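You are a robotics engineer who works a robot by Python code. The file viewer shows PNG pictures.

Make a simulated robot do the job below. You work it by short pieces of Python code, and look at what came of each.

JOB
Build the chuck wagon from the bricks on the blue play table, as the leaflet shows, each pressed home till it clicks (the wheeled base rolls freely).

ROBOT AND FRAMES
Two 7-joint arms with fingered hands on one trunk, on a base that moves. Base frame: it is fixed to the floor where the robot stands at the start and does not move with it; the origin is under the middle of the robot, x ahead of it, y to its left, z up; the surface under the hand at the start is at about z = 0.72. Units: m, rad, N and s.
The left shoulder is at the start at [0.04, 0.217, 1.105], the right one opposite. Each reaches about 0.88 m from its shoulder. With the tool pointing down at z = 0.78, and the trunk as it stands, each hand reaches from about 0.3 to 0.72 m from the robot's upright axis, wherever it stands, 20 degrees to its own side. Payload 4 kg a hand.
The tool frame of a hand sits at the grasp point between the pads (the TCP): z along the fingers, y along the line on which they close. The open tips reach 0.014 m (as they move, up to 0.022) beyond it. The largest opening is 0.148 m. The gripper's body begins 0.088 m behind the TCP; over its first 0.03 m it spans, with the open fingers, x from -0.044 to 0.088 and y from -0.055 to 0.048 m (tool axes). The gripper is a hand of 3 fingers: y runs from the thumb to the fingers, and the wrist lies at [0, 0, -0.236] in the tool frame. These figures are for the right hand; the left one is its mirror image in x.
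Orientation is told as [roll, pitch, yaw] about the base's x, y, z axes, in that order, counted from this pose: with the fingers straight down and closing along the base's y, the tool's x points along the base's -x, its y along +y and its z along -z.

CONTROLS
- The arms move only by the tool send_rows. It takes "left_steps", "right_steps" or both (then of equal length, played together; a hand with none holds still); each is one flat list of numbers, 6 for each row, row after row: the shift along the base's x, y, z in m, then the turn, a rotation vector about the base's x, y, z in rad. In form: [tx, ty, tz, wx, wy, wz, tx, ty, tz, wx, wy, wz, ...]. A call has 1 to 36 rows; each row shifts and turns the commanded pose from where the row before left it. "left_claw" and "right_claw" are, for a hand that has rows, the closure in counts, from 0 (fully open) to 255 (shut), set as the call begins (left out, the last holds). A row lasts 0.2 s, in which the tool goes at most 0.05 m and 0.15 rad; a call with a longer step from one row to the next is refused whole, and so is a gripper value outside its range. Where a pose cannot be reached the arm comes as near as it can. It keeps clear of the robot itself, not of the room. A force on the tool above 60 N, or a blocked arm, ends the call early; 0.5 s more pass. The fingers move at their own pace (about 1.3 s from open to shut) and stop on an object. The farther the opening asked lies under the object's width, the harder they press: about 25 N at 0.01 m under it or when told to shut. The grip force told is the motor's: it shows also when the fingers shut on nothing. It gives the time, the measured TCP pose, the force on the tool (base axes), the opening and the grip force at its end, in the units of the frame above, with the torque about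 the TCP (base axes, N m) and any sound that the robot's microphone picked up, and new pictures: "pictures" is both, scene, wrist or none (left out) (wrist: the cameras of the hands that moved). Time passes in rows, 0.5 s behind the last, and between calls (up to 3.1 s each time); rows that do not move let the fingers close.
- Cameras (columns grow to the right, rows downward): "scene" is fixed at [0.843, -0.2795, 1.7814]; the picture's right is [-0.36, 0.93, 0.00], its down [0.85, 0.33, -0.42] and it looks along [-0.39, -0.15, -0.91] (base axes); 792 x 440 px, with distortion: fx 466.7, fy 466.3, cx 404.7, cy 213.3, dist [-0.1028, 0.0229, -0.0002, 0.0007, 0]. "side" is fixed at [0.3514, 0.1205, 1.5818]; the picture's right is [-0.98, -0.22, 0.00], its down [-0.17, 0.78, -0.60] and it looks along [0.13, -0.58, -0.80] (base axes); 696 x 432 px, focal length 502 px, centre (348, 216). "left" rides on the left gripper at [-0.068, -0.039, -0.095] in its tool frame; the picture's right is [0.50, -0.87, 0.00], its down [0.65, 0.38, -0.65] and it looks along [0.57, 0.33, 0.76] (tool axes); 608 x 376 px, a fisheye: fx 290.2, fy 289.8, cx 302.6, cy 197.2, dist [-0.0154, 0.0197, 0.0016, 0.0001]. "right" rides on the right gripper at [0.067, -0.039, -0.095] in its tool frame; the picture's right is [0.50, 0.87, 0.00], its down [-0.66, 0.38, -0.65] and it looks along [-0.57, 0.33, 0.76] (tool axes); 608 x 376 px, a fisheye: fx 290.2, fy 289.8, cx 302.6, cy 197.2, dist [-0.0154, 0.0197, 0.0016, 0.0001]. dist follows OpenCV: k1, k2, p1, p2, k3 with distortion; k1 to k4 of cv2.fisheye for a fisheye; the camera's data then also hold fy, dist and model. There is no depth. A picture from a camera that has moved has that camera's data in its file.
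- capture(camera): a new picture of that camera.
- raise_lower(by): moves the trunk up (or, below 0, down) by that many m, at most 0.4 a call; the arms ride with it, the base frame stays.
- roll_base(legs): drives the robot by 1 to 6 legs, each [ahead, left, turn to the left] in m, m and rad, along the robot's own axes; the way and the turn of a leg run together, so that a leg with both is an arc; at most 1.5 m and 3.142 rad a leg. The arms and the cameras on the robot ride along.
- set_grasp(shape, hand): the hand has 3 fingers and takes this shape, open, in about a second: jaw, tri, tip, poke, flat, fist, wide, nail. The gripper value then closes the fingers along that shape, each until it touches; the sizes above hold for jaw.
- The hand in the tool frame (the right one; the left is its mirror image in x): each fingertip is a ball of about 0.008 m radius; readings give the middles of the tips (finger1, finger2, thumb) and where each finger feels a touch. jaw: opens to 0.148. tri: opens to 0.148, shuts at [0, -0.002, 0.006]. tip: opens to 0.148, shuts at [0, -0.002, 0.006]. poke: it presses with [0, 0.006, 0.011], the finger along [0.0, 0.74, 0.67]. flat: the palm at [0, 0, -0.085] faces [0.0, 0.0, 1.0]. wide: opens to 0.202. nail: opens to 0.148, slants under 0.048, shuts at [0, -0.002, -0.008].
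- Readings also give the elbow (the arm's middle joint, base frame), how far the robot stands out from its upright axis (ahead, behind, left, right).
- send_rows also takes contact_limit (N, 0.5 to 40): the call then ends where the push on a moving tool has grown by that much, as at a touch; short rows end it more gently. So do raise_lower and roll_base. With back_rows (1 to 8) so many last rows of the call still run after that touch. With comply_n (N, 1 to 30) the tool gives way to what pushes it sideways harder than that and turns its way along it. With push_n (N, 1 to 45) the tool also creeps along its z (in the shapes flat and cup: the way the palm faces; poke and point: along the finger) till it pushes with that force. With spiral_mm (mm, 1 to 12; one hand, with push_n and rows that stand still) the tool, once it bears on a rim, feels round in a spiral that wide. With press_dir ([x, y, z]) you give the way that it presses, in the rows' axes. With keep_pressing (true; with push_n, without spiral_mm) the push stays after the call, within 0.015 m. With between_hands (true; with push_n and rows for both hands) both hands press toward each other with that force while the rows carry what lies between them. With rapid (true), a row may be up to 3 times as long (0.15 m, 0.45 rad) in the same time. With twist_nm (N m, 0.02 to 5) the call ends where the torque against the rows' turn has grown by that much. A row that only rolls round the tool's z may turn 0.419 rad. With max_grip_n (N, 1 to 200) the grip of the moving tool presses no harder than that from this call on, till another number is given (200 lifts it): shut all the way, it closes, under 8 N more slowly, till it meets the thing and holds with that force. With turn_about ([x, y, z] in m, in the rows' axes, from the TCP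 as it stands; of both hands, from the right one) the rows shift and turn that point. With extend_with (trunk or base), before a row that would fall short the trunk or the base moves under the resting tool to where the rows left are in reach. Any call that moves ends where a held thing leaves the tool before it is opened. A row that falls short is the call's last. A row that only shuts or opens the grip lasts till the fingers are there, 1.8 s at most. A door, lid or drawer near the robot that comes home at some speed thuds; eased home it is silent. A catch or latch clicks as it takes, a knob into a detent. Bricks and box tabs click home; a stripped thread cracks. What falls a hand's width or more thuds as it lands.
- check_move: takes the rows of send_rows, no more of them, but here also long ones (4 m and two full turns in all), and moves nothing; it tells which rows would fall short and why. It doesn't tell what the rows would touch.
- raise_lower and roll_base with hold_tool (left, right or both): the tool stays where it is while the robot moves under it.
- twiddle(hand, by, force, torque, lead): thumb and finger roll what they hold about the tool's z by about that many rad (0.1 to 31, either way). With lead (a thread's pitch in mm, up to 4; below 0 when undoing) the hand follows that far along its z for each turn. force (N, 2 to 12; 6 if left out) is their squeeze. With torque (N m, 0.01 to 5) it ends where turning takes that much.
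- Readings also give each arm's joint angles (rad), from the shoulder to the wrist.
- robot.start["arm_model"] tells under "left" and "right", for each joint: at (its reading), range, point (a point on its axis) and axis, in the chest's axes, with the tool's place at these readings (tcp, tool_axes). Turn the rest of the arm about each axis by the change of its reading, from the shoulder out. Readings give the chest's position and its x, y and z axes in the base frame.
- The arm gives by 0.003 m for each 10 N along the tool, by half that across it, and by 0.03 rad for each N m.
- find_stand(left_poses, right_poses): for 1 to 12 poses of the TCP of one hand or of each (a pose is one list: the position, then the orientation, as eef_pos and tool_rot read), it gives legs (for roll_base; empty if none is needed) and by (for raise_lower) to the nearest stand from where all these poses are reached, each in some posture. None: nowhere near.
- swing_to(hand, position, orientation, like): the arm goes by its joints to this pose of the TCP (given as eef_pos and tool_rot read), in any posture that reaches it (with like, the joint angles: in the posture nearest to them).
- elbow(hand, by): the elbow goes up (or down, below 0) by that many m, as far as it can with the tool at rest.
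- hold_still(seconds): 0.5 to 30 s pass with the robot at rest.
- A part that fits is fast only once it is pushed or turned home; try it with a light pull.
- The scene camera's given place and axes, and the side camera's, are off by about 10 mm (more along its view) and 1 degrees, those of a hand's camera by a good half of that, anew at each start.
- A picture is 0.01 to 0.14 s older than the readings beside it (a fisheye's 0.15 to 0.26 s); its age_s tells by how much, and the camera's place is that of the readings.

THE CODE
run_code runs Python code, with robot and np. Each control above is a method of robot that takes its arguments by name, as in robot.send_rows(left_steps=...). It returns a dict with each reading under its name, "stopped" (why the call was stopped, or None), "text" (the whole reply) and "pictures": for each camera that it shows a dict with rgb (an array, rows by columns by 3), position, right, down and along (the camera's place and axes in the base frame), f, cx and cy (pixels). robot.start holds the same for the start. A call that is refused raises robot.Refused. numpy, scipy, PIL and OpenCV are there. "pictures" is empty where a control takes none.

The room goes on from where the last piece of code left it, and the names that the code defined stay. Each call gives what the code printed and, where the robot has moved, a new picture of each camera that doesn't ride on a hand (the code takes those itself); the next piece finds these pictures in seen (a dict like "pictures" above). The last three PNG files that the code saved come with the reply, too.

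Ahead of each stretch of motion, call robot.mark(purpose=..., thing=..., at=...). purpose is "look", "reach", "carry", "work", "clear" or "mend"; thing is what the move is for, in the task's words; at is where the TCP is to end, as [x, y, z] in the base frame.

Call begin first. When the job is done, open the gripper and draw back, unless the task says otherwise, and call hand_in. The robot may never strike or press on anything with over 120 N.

Request:
begin()

```text
The code runs in /workdir/runs/start0.
t: 0.0
left_eef_pos: [0.5001, -0.0117, 1.0428]
left_tool_rot: [0.001, 0.0, -0.001]
left_wrist_force: [-0.1, 0.3, -0.3]
left_ft_torque: [-0.04, 0.01, 0.0]
left_opening: 0.1478
left_gripper_force: 0.0
left_shape: jaw
left_fingertips: [[-0.0715, 0.041, 0.0053], [0.0707, 0.0404, 0.0064], [0.0, -0.0813, 0.0058]]
left_joint angles: [1.995, 0.148, -1.662, 1.374, -1.815, 1.991, -1.011]
left_elbow: [0.3721, 0.2404, 1.2543]
right_eef_pos: [0.3486, -0.4753, 1.0278]
right_tool_rot: [0.001, -0.001, -0.002]
right_wrist_force: [-0.3, 0.0, 0.0]
right_ft_torque: [0.02, 0.01, -0.01]
right_opening: 0.1477
right_gripper_force: 0.2
right_shape: jaw
right_fingertips: [[0.0714, 0.0408, 0.0062], [-0.0713, 0.0415, 0.0057], [-0.0006, -0.0821, 0.0058]]
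right_joint angles: [-0.038, 2.004, 0.168, 1.897, -1.719, 1.868, 1.344]
right_elbow: [0.0783, -0.5443, 1.2622]
trunk travel left (down, up): [-0.275, 0.231]
robot x, y, heading: [0.0004, -0.001, 0.005]
stands out: [0.595, 0.276, 0.304, 0.625]
chest position: [0.0041, -0.0025, 1.1039]
chest axes: [[1.0, 0.0, -0.0038], [0.0, 1.0, 0.0021], [0.0038, -0.0021, 1.0]]
at 0 s; pictures: scene, side
```

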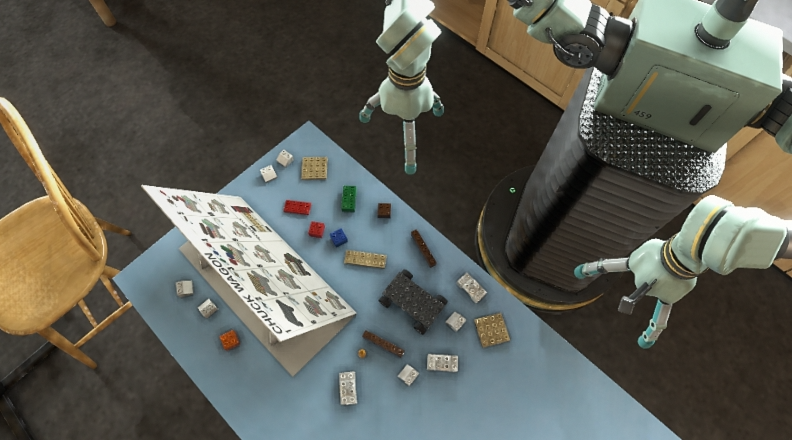

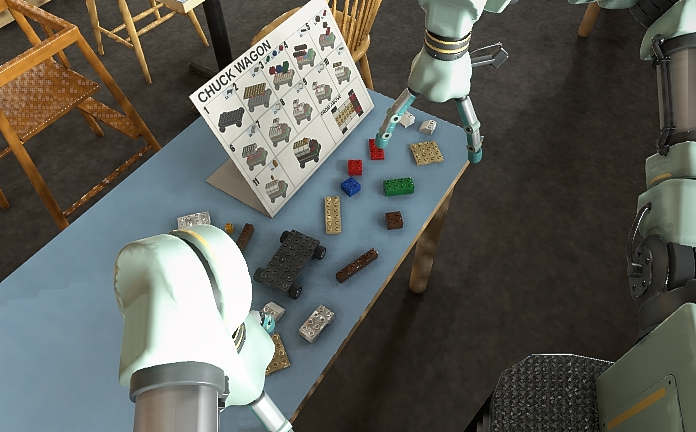

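```python
import numpy as np, cv2, os
from PIL import Image
print(os.getcwd())
print(robot.start.keys())
for k,v in robot.start['pictures'].items():
    print(k,{a:b for a,b in v.items() if a!='rgb'})
P={}
for c in ['left','right','scene','side']:
    r=robot.capture(camera=c)
    P[c]=r['pictures'][c]
    print(c,{a:b for a,b in P[c].items() if a!='rgb'})
def save(name,im,s=1,box=None):
    if isinstance(im,dict): im=im['rgb']
    im=np.asarray(im)
    if box is not None: im=im[box[1]:box[3],box[0]:box[2]]
    if s!=1: im=cv2.resize(im,None,fx=s,fy=s,interpolation=cv2.INTER_CUBIC)
    Image.fromarray(im).save(name)
save('l.png',P['left'],2);save('r.png',P['right'],2)
save('side_l.png',P['side'],5,(180,0,390,225))
print(robot.start['arm_model'])
```

```text
/workdir/runs/start0
dict_keys(['stopped', 'text', 't', 'left_eef_pos', 'left_tool_rot', 'left_wrist_force', 'left_ft_torque', 'left_opening', 'left_gripper_force', 'left_shape', 'left_fingertips', 'left_joint angles', 'left_elbow', 'right_eef_pos', 'right_tool_rot', 'right_wrist_force', 'right_ft_torque', 'right_opening', 'right_gripper_force', 'right_shape', 'right_fingertips', 'right_joint angles', 'right_elbow', 'trunk travel left (down, up)', 'robot x, y, heading', 'stands out', 'chest position', 'chest axes', 'pictures', 'arm_model'])
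scene {'position': array([ 0.843 , -0.2795,  1.7814]), 'right': array([-0.3637,  0.9315,  0.    ]), 'down': array([ 0.8465,  0.3305, -0.4174]), 'along': array([-0.3888, -0.1518, -0.9087]), 'f': 466.7, 'cx': 404.7, 'cy': 213.3, 'fy': 466.3, 'dist': array([-0.1028,  0.0229, -0.0002,  0.0007,  0.    ]), 'model': 'radial', 'age_s': 0.03}
right {'position': array([ 0.2825, -0.5124,  1.1227]), 'right': array([-0.4987,  0.8669,  0.0011]), 'down': array([0.6563, 0.3767, 0.6537]), 'along': array([ 0.5662,  0.3267, -0.7567]), 'f': 290.2, 'cx': 302.6, 'cy': 197.2, 'fy': 289.8, 'dist': array([-0.0154,  0.0197,  0.0016,  0.0001]), 'model': 'fisheye', 'age_s': 0.212}
left {'position': array([ 0.5658, -0.051 ,  1.1371]), 'right': array([-4.995e-01, -8.663e-01, -7.000e-04]), 'down': array([-0.6553,  0.3773,  0.6544]), 'along': array([-0.5666,  0.3273, -0.7562]), 'f': 290.2, 'cx': 302.6, 'cy': 197.2, 'fy': 289.8, 'dist': array([-0.0154,  0.0197,  0.0016,  0.0001]), 'model': 'fisheye', 'age_s': 0.201}
side {'position': array([0.3514, 0.1205, 1.5818]), 'right': array([-0.9764, -0.2158,  0.    ]), 'down': array([-0.1733,  0.7841, -0.5959]), 'along': array([ 0.1286, -0.5819, -0.803 ]), 'f': 501.5, 'cx': 348.0, 'cy': 216.0, 'age_s': 0.037}
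left {'position': array([ 0.5658, -0.051 ,  1.1371]), 'right': array([-4.995e-01, -8.663e-01, -7.000e-04]), 'down': array([-0.6553,  0.3773,  0.6544]), 'along': array([-0.5666,  0.3273, -0.7562]), 'f': 290.2, 'cx': 302.6, 'cy': 197.2, 'fy': 289.8, 'dist': array([-0.0154,  0.0197,  0.0016,  0.0001]), 'model': 'fisheye', 'age_s': 0.201}
right {'position': array([ 0.2825, -0.5124,  1.1227]), 'right': array([-0.4987,  0.8669,  0.0011]), 'down': array([0.6563, 0.3767, 0.6537]), 'along': array([ 0.5662,  0.3267, -0.7567]), 'f': 290.2, 'cx': 302.6, 'cy': 197.2, 'fy': 289.8, 'dist': array([-0.0154,  0.0197,  0.0016,  0.0001]), 'model': 'fisheye', 'age_s': 0.212}
scene {'position': array([ 0.843 , -0.2795,  1.7814]), 'right': array([-0.3637,  0.9315,  0.    ]), 'down': array([ 0.8465,  0.3305, -0.4174]), 'along': array([-0.3888, -0.1518, -0.9087]), 'f': 466.7, 'cx': 404.7, 'cy': 213.3, 'fy': 466.3, 'dist': array([-0.1028,  0.0229, -0.0002,  0.0007,  0.    ]), 'model': 'radial', 'age_s': 0.03}
side {'position': array([0.3514, 0.1205, 1.5818]), 'right': array([-0.9764, -0.2158,  0.    ]), 'down': array([-0.1733,  0.7841, -0.5959]), 'along': array([ 0.1286, -0.5819, -0.803 ]), 'f': 501.5, 'cx': 348.0, 'cy': 216.0, 'age_s': 0.037}
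{'left': {'at': [1.99456, 0.14923, -1.66173, 1.37357, -1.81497, 1.99177, -1.01089], 'range': [[-1.15192, 2.96706], [-0.40143, 2.56563], [-2.56563, 2.56563], [0.03491, 2.51327], [-2.86234, 2.86234], [-2.86234, 2.86234], [-3.00197, 3.00197]], 'point': [[0.0358, 0.1487, 0.0007], [0.0358, 0.2188, 0.0005], [0.1344, 0.2352, 0.0454], [0.3697, 0.2438, 0.1496], [0.4259, 0.1708, 0.1672], [0.4911, -0.0061, 0.1789], [0.4915, -0.0063, 0.1239]], 'axis': [[0.0, -1.0, 0.0021], [-0.4147, 0.0019, 0.91], [-0.8999, -0.1495, -0.4098], [0.4007, 0.0879, -0.912], [-0.3453, 0.9365, -0.0615], [0.4565, 0.7353, 0.501], [-0.0067, 0.0031, 1.0]], 'slides': [False, False, False, False, False, False, False], 'tcp': [0.4927, -0.0068, -0.0568], 'tool_axes': [[-1.0, 0.0, -0.0067], [0.0, 1.0, -0.0031], [0.0067, -0.0031, -1.0]]}, 'right': {'at': [-0.03927, 2.00416, 0.1672, 1.89787, -1.71863, 1.8675, 1.34425], 'range': [[-1.15192, 2.96706], [-0.40143, 2.56563], [-2.56563, 2.56563], [0.03491, 2.51327], [-2.86234, 2.86234], [-2.86234, 2.86234], [-3.00197, 3.00197]], 'point': [[0.0358, -0.1441, 0.0013], [0.0358, -0.2143, 0.0014], [0.0375, -0.3136, 0.0476], [0.071, -0.5433, 0.1589], [0.164, -0.5367, 0.1697], [0.3403, -0.4691, 0.1648], [0.3407, -0.4693, 0.1098]], 'axis': [[0.0, -1.0, 0.0021], [-0.9994, 0.0001, 0.0354], [0.0149, -0.9067, 0.4216], [-0.1346, 0.416, 0.8994], [0.9335, 0.3577, -0.0257], [0.1993, 0.842, -0.5014], [0.0068, -0.003, -1.0]], 'slides': [False, False, False, False, False, False, False], 'tcp': [0.3419, -0.4698, -0.0708], 'tool_axes': [[-1.0, 0.0017, -0.0068], [0.0017, 1.0, -0.003], [0.0068, -0.003, -1.0]]}}
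at 0 s; pictures: l.png, r.png, side_l.png
```

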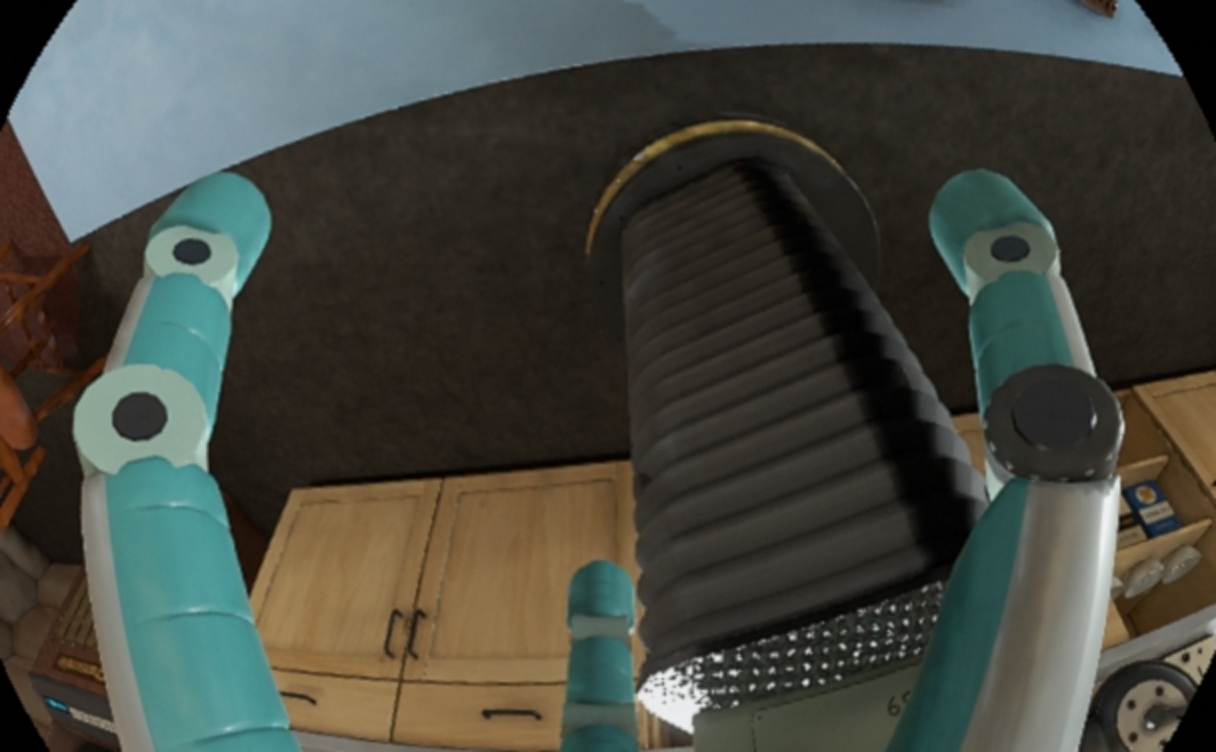

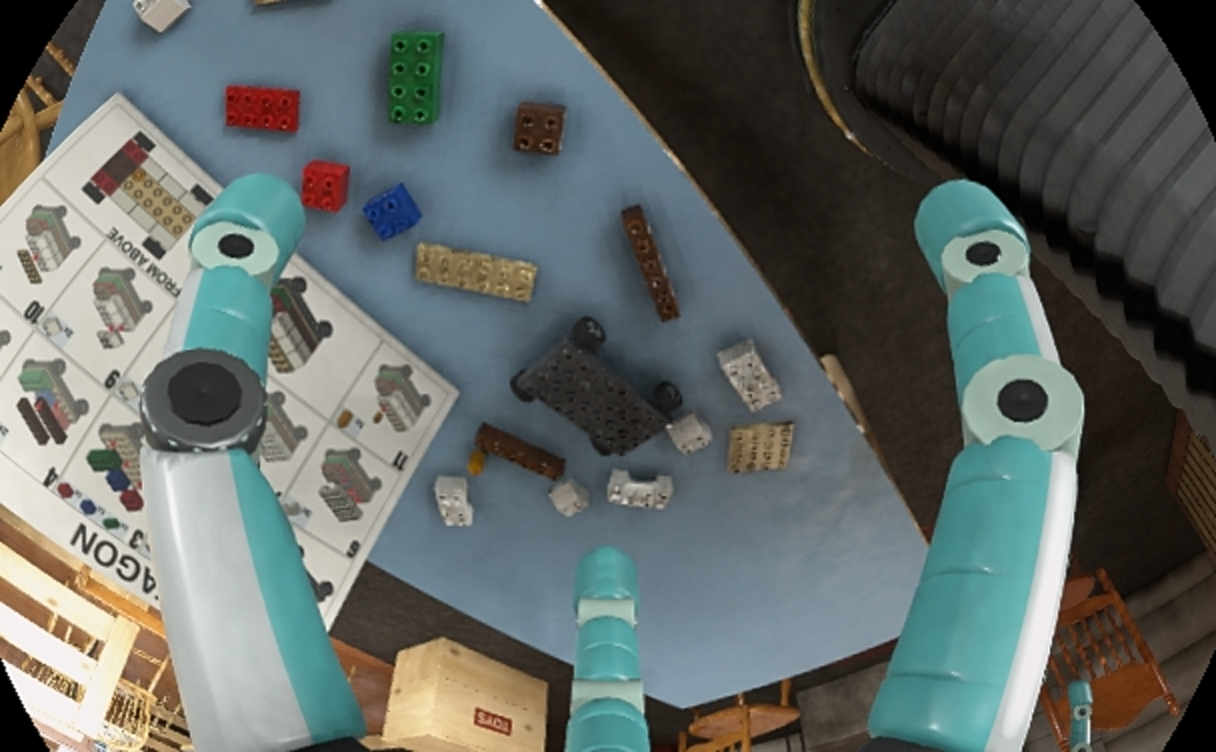

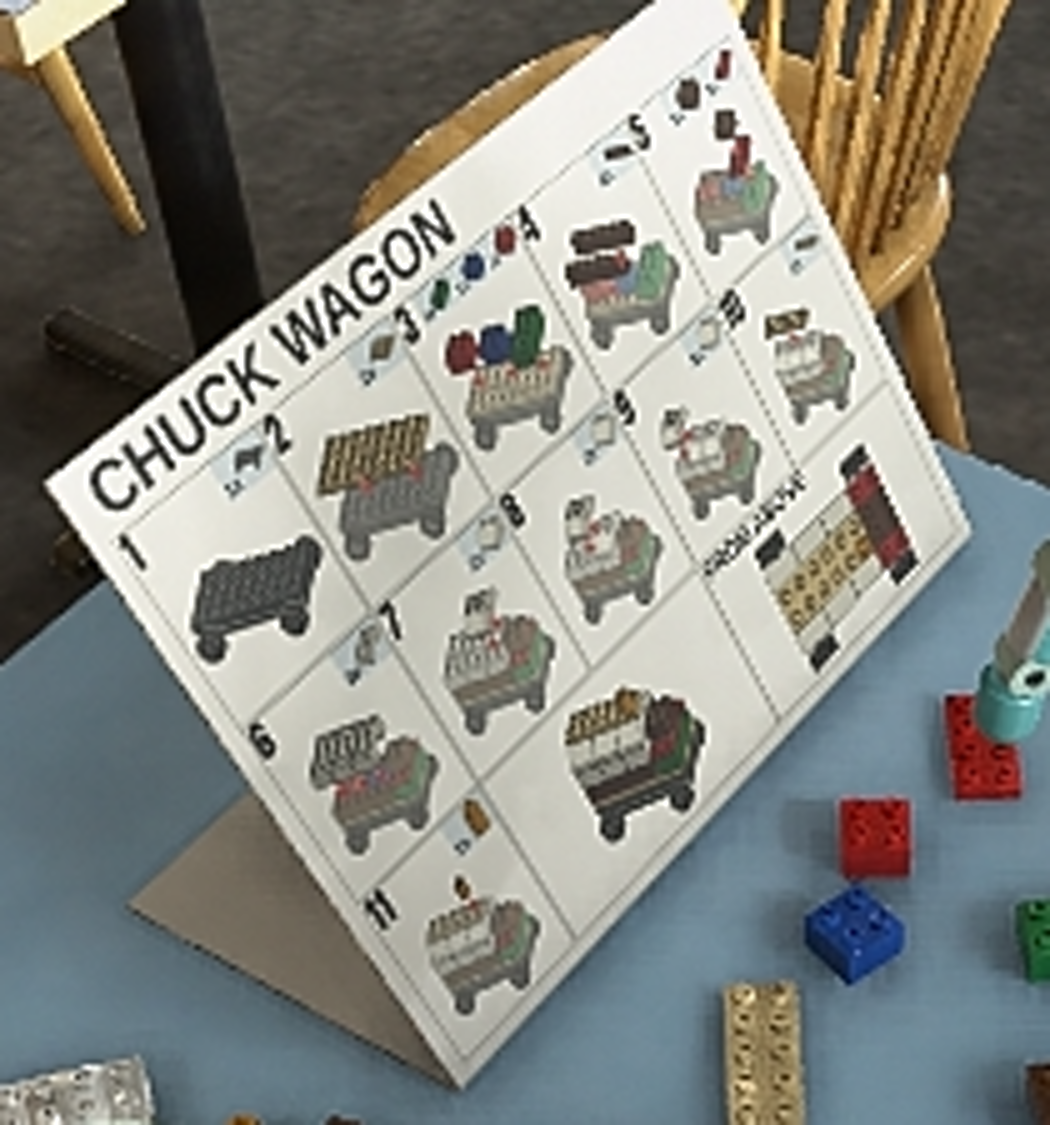

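```python
from scipy.spatial.transform import Rotation as Rot
from scipy.optimize import least_squares
def Kd(c):
    return np.array([[c['f'],0,c['cx']],[0,c.get('fy',c['f']),c['cy']],[0,0,1.]])
def Rc(c):
    M=np.array([c['right'],c['down'],c['along']],float)
    u,s,vt=np.linalg.svd(M); return u@vt
def proj(c,X):
    X=np.atleast_2d(np.asarray(X,float))
    Y=(X-c['position'])@Rc(c).T
    m=c.get('model')
    if m=='fisheye':
        r=np.hypot(Y[:,0],Y[:,1]); th=np.arctan2(r,Y[:,2]); k=c['dist']
        td=th*(1+k[0]*th**2+k[1]*th**4+k[2]*th**6+k[3]*th**8)
        s=td/np.maximum(r,1e-12); x=Y[:,0]*s; y=Y[:,1]*s
    else:
        x=Y[:,0]/Y[:,2]; y=Y[:,1]/Y[:,2]
        if m=='radial':
            k1,k2,p1,p2,k3=c['dist']; r2=x*x+y*y; f=1+k1*r2+k2*r2**2+k3*r2**3
            x,y=x*f+2*p1*x*y+p2*(r2+2*x*x), y*f+p1*(r2+2*y*y)+2*p2*x*y
    return np.c_[c['f']*x+c['cx'],c.get('fy',c['f'])*y+c['cy']]
def ray(c,uv):
    uv=np.atleast_2d(np.asarray(uv,float)); m=c.get('model')
    if m=='fisheye':
        x=(uv[:,0]-c['cx'])/c['f']; y=(uv[:,1]-c['cy'])/c['fy']; td=np.hypot(x,y); th=td.copy(); k=c['dist']
        for _ in range(15): th=td/(1+k[0]*th**2+k[1]*th**4+k[2]*th**6+k[3]*th**8)
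        s=np.sin(th)/np.maximum(td,1e-12); d=np.c_[x*s,y*s,np.cos(th)]
    else:
        if m=='radial': p=cv2.undistortPoints(uv.reshape(-1,1,2),Kd(c),np.array(c['dist'],float)).reshape(-1,2)
        else: p=(uv-[c['cx'],c['cy']])/c['f']
        d=np.c_[p,np.ones(len(p))]; d/=np.linalg.norm(d,axis=1)[:,None]
    return d@Rc(c)
def onz(c,uv,z):
    d=ray(c,uv); t=(z-c['position'][2])/d[:,2]; return c['position']+d*t[:,None]
def tri(obs):
    A=np.zeros((3,3));b=np.zeros(3)
    for c,uv in obs:
        d=ray(c,uv)[0]; M=np.eye(3)-np.outer(d,d); A+=M; b+=M@c['position']
    X=np.linalg.solve(A,b)
    return X,[np.round(proj(c,X)[0]-uv,1) for c,uv in obs]
def planeview(c,O,U,V,w,h,res,interp=cv2.INTER_CUBIC):
    nu,nv=int(w/res),int(h/res)
    a,b=np.meshgrid(np.arange(nu)*res,np.arange(nv)*res)
    X=np.asarray(O)+a[...,None]*np.asarray(U)+b[...,None]*np.asarray(V)
    uv=proj(c,X.reshape(-1,3)).reshape(nv,nu,2).astype(np.float32)
    return cv2.remap(np.ascontiguousarray(c['rgb']),uv[...,0],uv[...,1],interp)
def topview(c,x0,x1,y0,y1,z,res,grid=0.05):
    # picture: up=+x, left=+y
    im=planeview(c,[x1,y1,z],[0,-1,0],[-1,0,0],y1-y0,x1-x0,res).copy()
    if grid:
        for x in np.arange(np.ceil(x0/grid)*grid,x1,grid):
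            r=int(round((x1-x)/res)); cv2.line(im,(0,r),(12,r),(255,255,0),1); cv2.putText(im,'%.3f'%x,(14,r+4),0,0.4,(255,255,0),1)
            for y in np.arange(np.ceil(y0/grid)*grid,y1,grid):
                cv2.drawMarker(im,(int(round((y1-y)/res)),r),(255,255,0),cv2.MARKER_CROSS,5,1)
        for y in np.arange(np.ceil(y0/grid)*grid,y1,grid):
            q=int(round((y1-y)/res)); cv2.line(im,(q,0),(q,12),(255,255,0),1); cv2.putText(im,'%.3f'%y,(q-22,24),0,0.4,(255,255,0),1)
    return im
# multiple captures averaged
def avg(cam,n=8):
    ims=[robot.capture(camera=cam)['pictures'][cam] for _ in range(n)]
    c=dict(ims[-1]); c['rgb']=np.clip(np.mean([i['rgb'].astype(float) for i in ims],0)+.5,0,255).astype(np.uint8); return c
S0=avg('scene');D0=avg('side');R0=avg('right')
save('a.png',topview(S0,0.25,0.95,-0.75,0.1,0.73,0.0006))
save('b.png',S0,4,(130,120,530,420))
save('c.png',topview(R0,0.25,0.95,-0.75,0.1,0.73,0.0006))
for n,a,b in [('TL',(299,341),(190,96)),('TR',(142,185),(320,-3)),('BL',(356,313),(272,217)),('BR',(243,197),(374,105))]:
    print(n,tri([(S0,a),(D0,b)]))
```

```text
TL (array([ 0.78249748, -0.49725909,  0.99230886]), [array([-1.9, -5.1]), array([-4.4,  2.7])])
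TR (array([ 0.63988176, -0.92683049,  0.96874457]), [array([2. , 5.3]), array([ 3.5, -3.8])])
BL (array([ 0.65714247, -0.47629484,  0.69962243]), [array([-0.8, -1.8]), array([-1.7,  1.2])])
BR (array([ 0.49956834, -0.85861238,  0.72522051]), [array([0.1, 0.2]), array([ 0.2, -0.1])])
at 0 s; pictures: a.png, b.png, c.png
```

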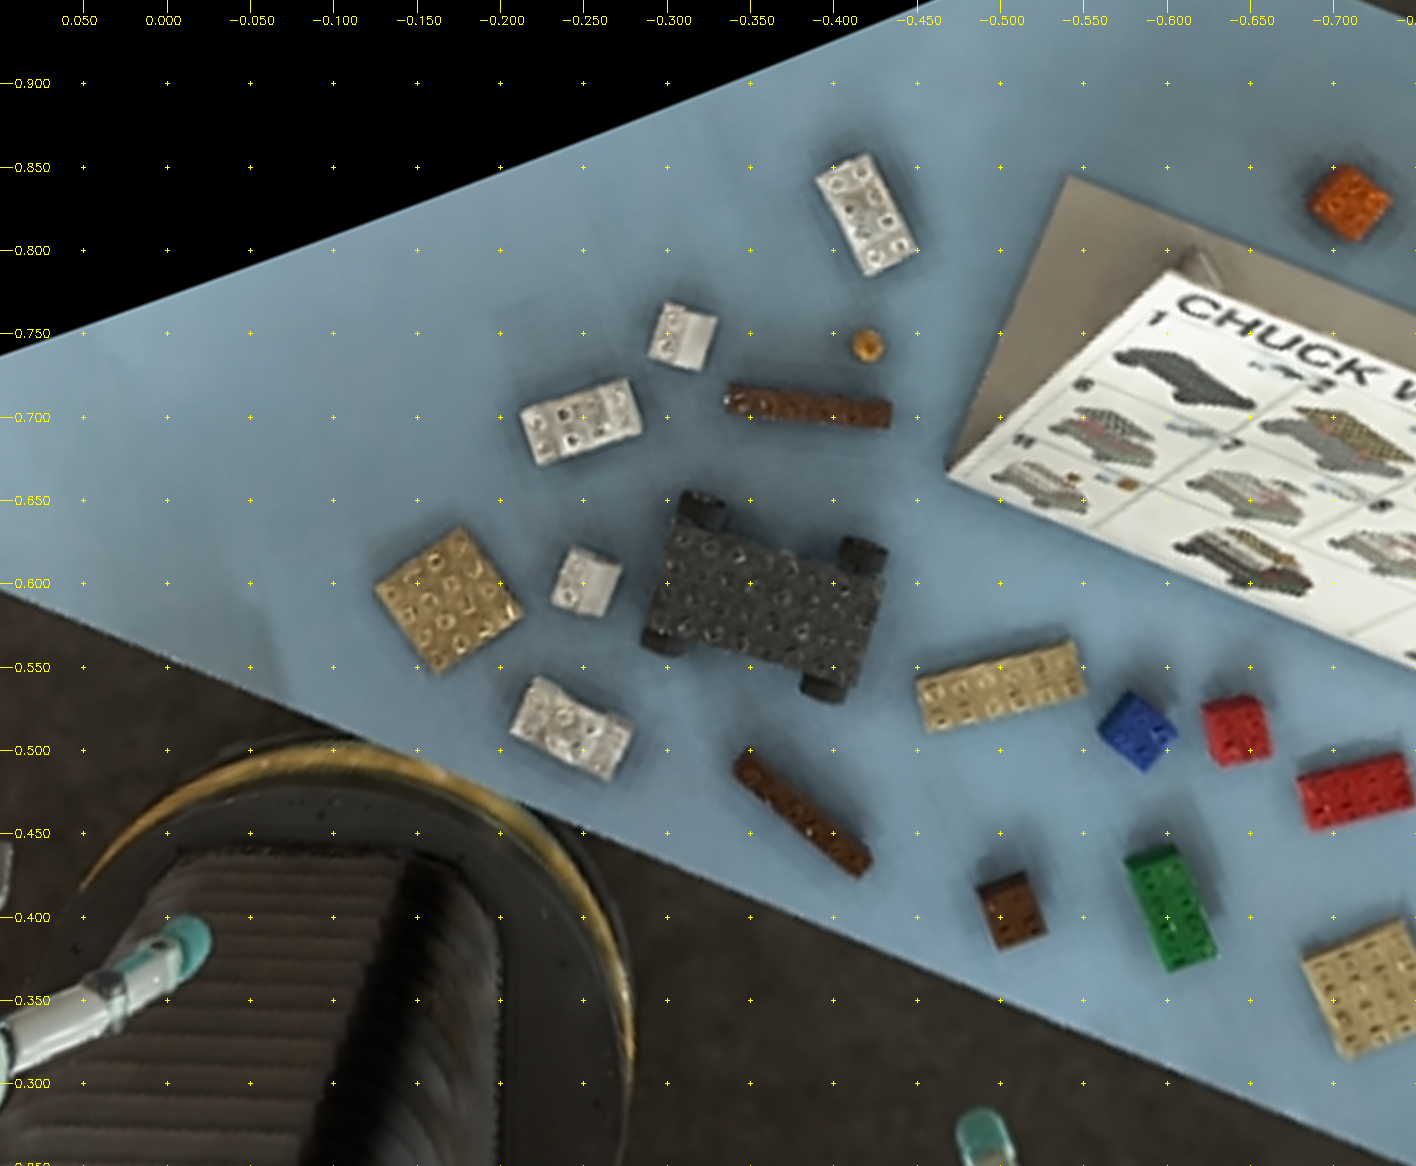

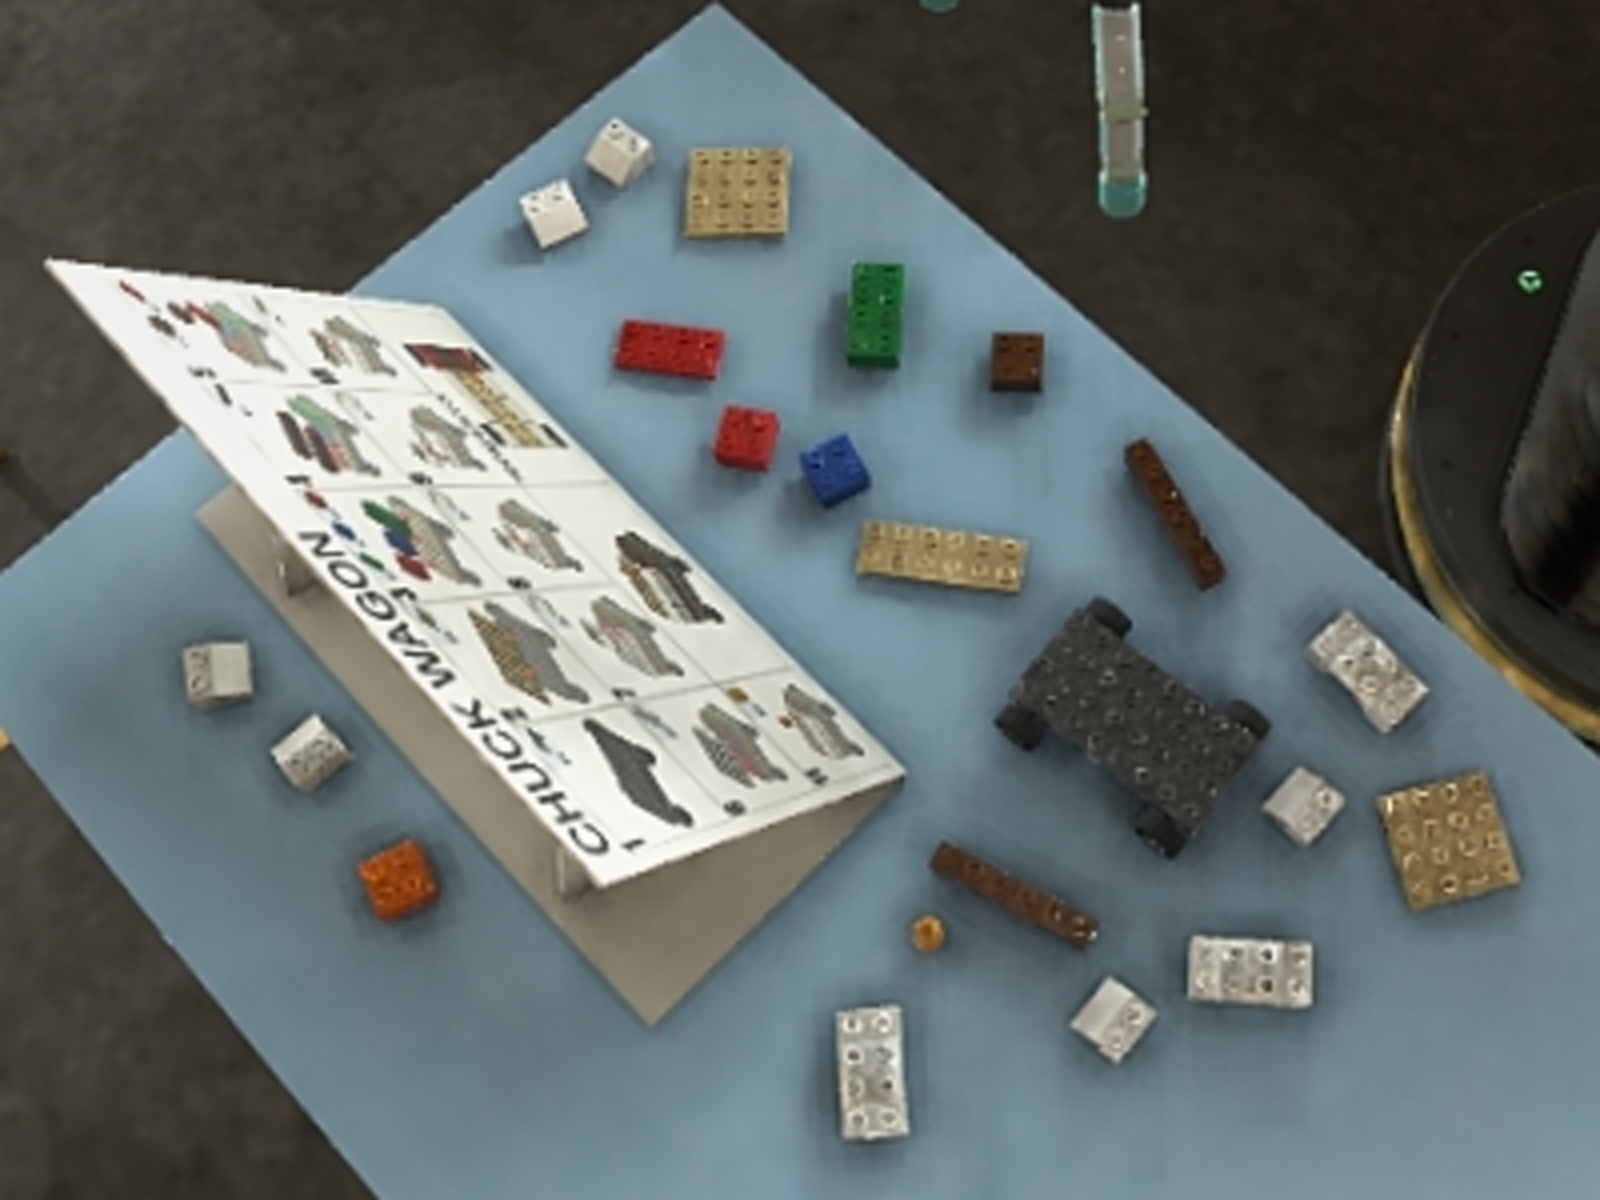

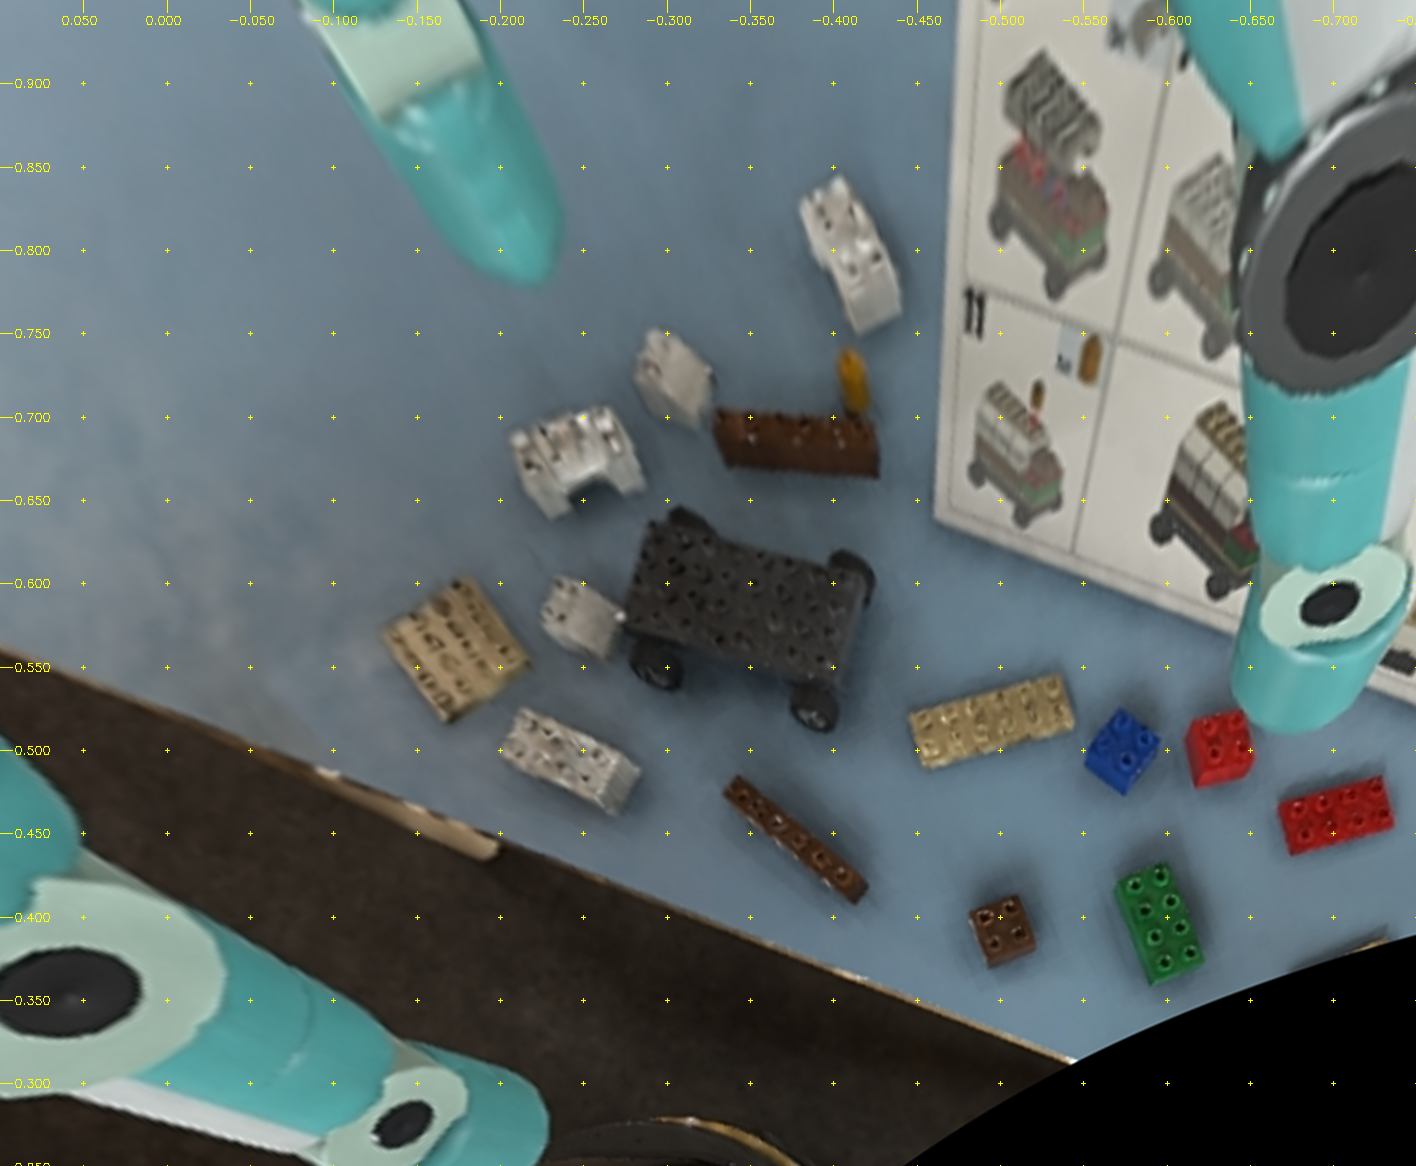

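```python
save('a.png',topview(S0,0.15,1.05,-1.15,-0.05,0.73,0.0008))
# rectify from the side camera via homography
src=np.array([[189.5,96.5],[320,-6],[374,106],[272,217.5]],np.float32)
W,H=1500,1050
Hm=cv2.getPerspectiveTransform(src,np.array([[0,0],[W,0],[W,H],[0,H]],np.float32))
save('b.png',cv2.warpPerspective(D0['rgb'],Hm,(W,H),flags=cv2.INTER_LANCZOS4))
save('c.png',D0,4,(170,90,480,390))
```

```text
at 0 s; pictures: a.png, b.png, c.png
```

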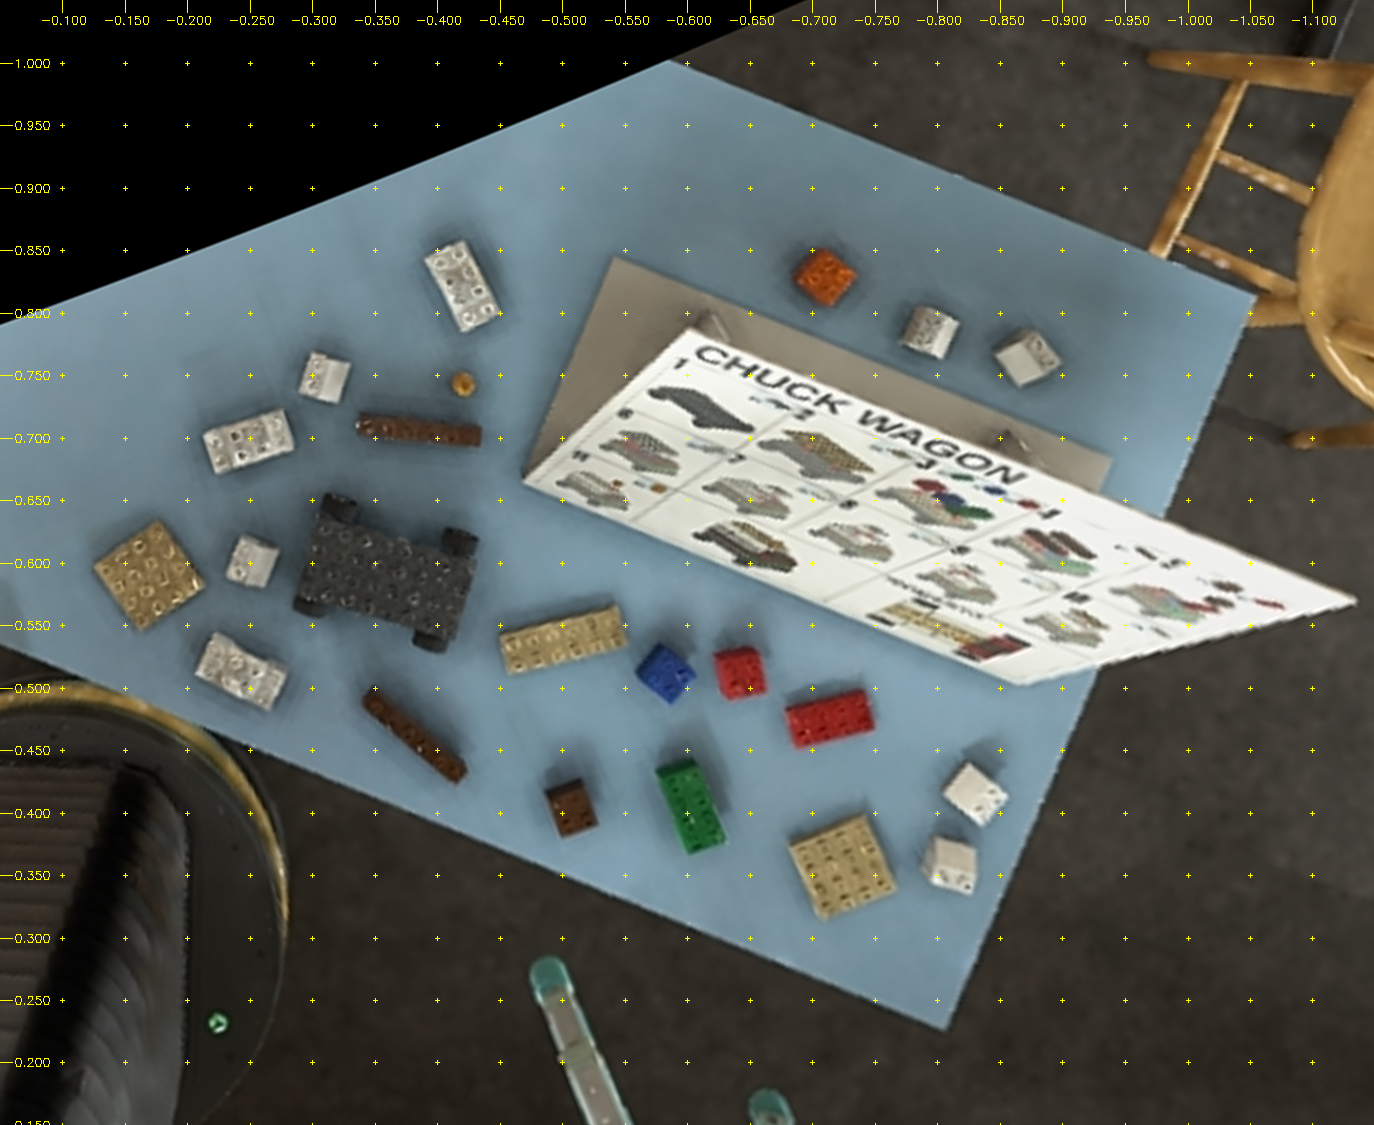

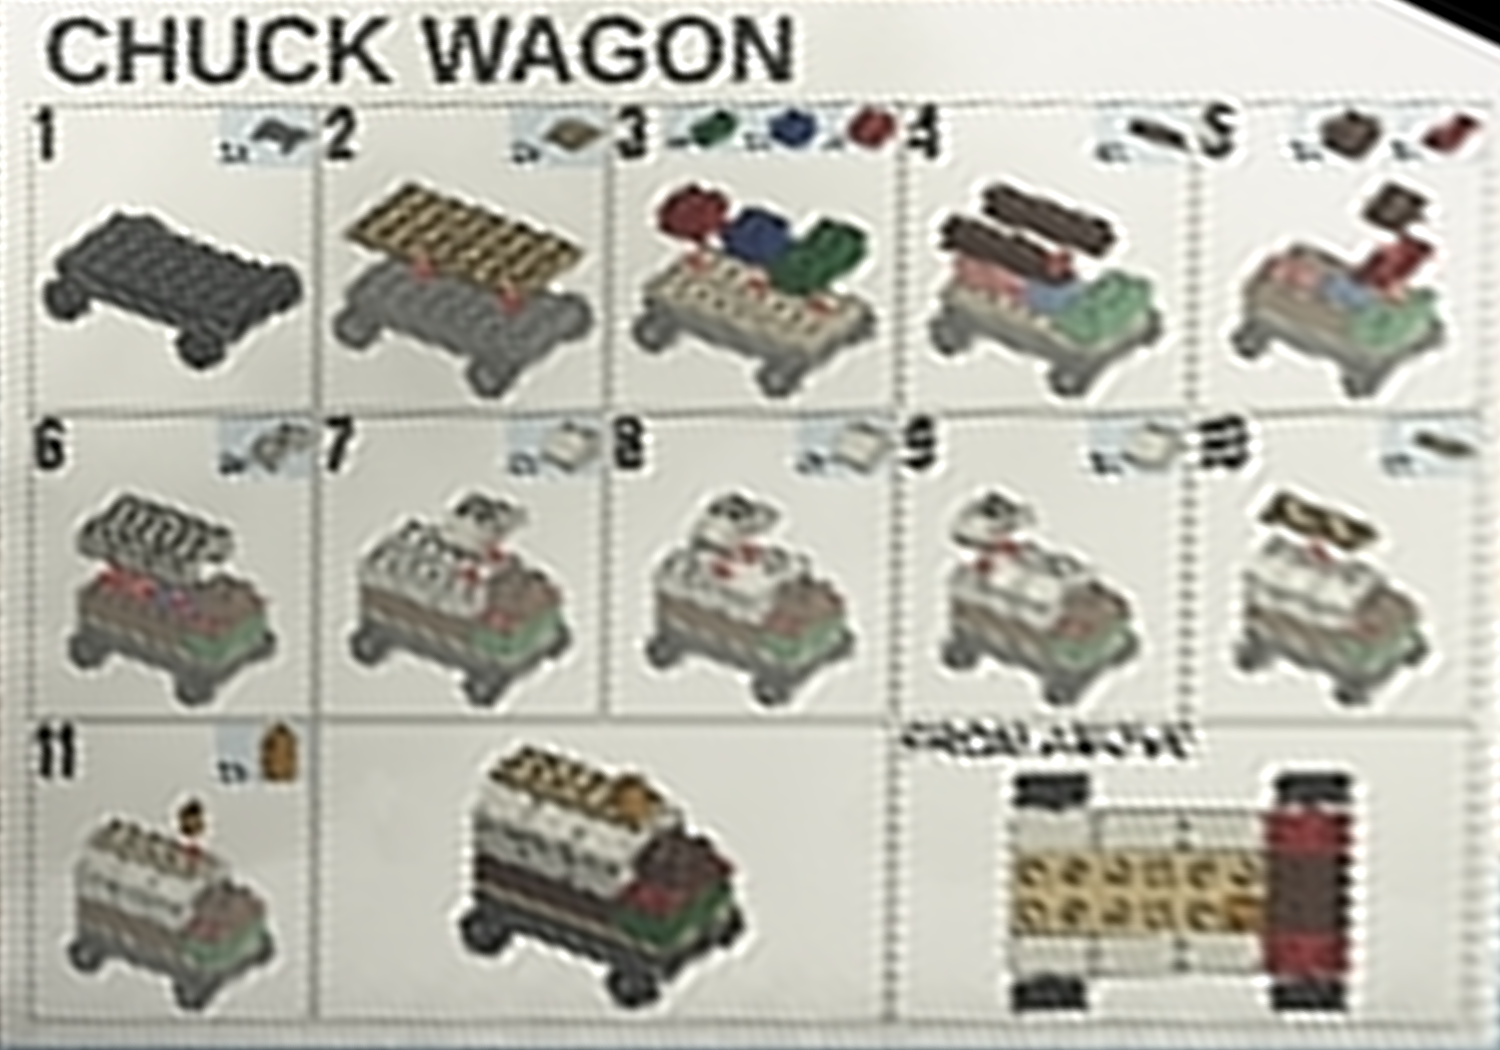

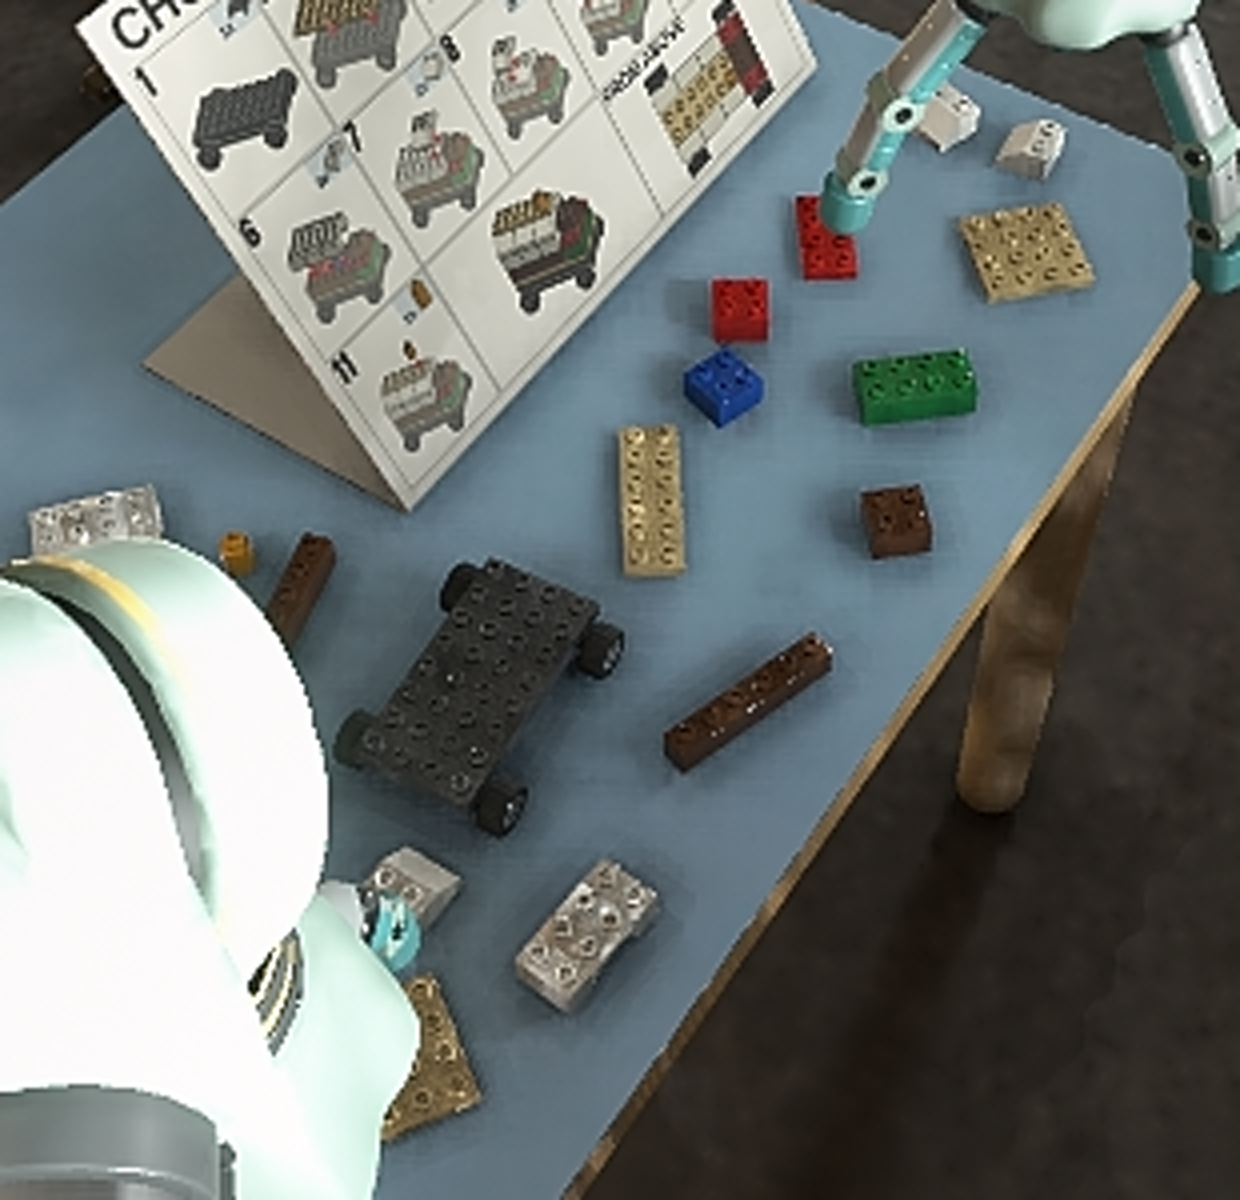

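```python
import time
print('leg foot',onz(D0,(417,289),0.0))
e=onz(S0,[(309,121),(680,437),(113,277),(240,438)],0.72);print(e)
print(np.degrees(np.arctan2(*(e[1]-e[0])[[1,0]])))
e2=onz(D0,[(467,128),(292,420)],0.72);print(e2,np.degrees(np.arctan2(*(e2[1]-e2[0])[[1,0]])))
e3=onz(R0,[(269,0),(462,272)],0.72);print(e3,np.degrees(np.arctan2(*(e3[1]-e3[0])[[1,0]])))
HD=np.radians(-21.5)
def T2B(u,v): return np.array([np.cos(HD)*u-np.sin(HD)*v,np.sin(HD)*u+np.cos(HD)*v])
def B2T(p): return np.array([np.cos(HD)*p[0]+np.sin(HD)*p[1],-np.sin(HD)*p[0]+np.cos(HD)*p[1]])
print([B2T(p) for p in e],[B2T(p) for p in e2],[B2T(p) for p in e3],B2T(onz(D0,(417,289),0.0)[0]))
d=np.radians
Lp=[[0.58,-0.17,0.735,0,0,d(-50)],[0.70,-0.385,0.735,0,0,d(85)],[0.81,-0.42,0.735,0,0,d(20)],[0.505,-0.24,0.735,0,0,d(60)],[0.59,-0.36,0.78,0,0,d(167)],[0.59,-0.36,0.85,0,0,d(-13)]]
Rp=[[0.35,-0.72,0.735,0,0,d(22)],[0.395,-0.505,0.735,0,0,d(20)],[0.45,-0.38,0.735,0,0,d(50)],[0.41,-0.83,0.735,0,0,d(50)],[0.59,-0.36,0.78,0,0,d(77)],[0.59,-0.36,0.85,0,0,d(-13)]]
r=robot.find_stand(left_poses=Lp,right_poses=Rp);print(r['text'])
save('a.png',D0,8,(360,70,500,175))
save('b.png',S0,8,(345,60,455,185))
save('c.png',S0,8,(560,235,700,360))
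```

```text
leg foot [[ 0.29634636 -0.7638378   0.        ]]
[[ 0.22247283 -0.8073727   0.72      ]
 [ 0.66733772  0.28684721  0.72      ]
 [ 0.8095719  -1.06093156  0.72      ]
 [ 1.00269911 -0.59101182  0.72      ]]
67.87535979034529
[[ 0.26171875 -0.83042456  0.72      ]
 [ 0.48918088 -0.07638153  0.72      ]] 73.21371158623207
[[ 0.31346291 -0.54410173  0.72      ]
 [ 0.60208996  0.19315087  0.72      ]] 68.62015169147325
[array([ 0.50289571, -0.66965718]), array([0.51577288, 0.51146778]), array([ 1.14207263, -0.69040027]), array([ 1.14953542, -0.18239733])] [array([ 0.54785934, -0.67672136]), array([0.4831364 , 0.10821868])] [array([ 0.49106535, -0.39135727]), array([0.48940505, 0.40037767])] [ 0.55567335 -0.6020768 ]
legs: None
by: None
at 0 s; pictures: scene, side, a.png, b.png, c.png
```

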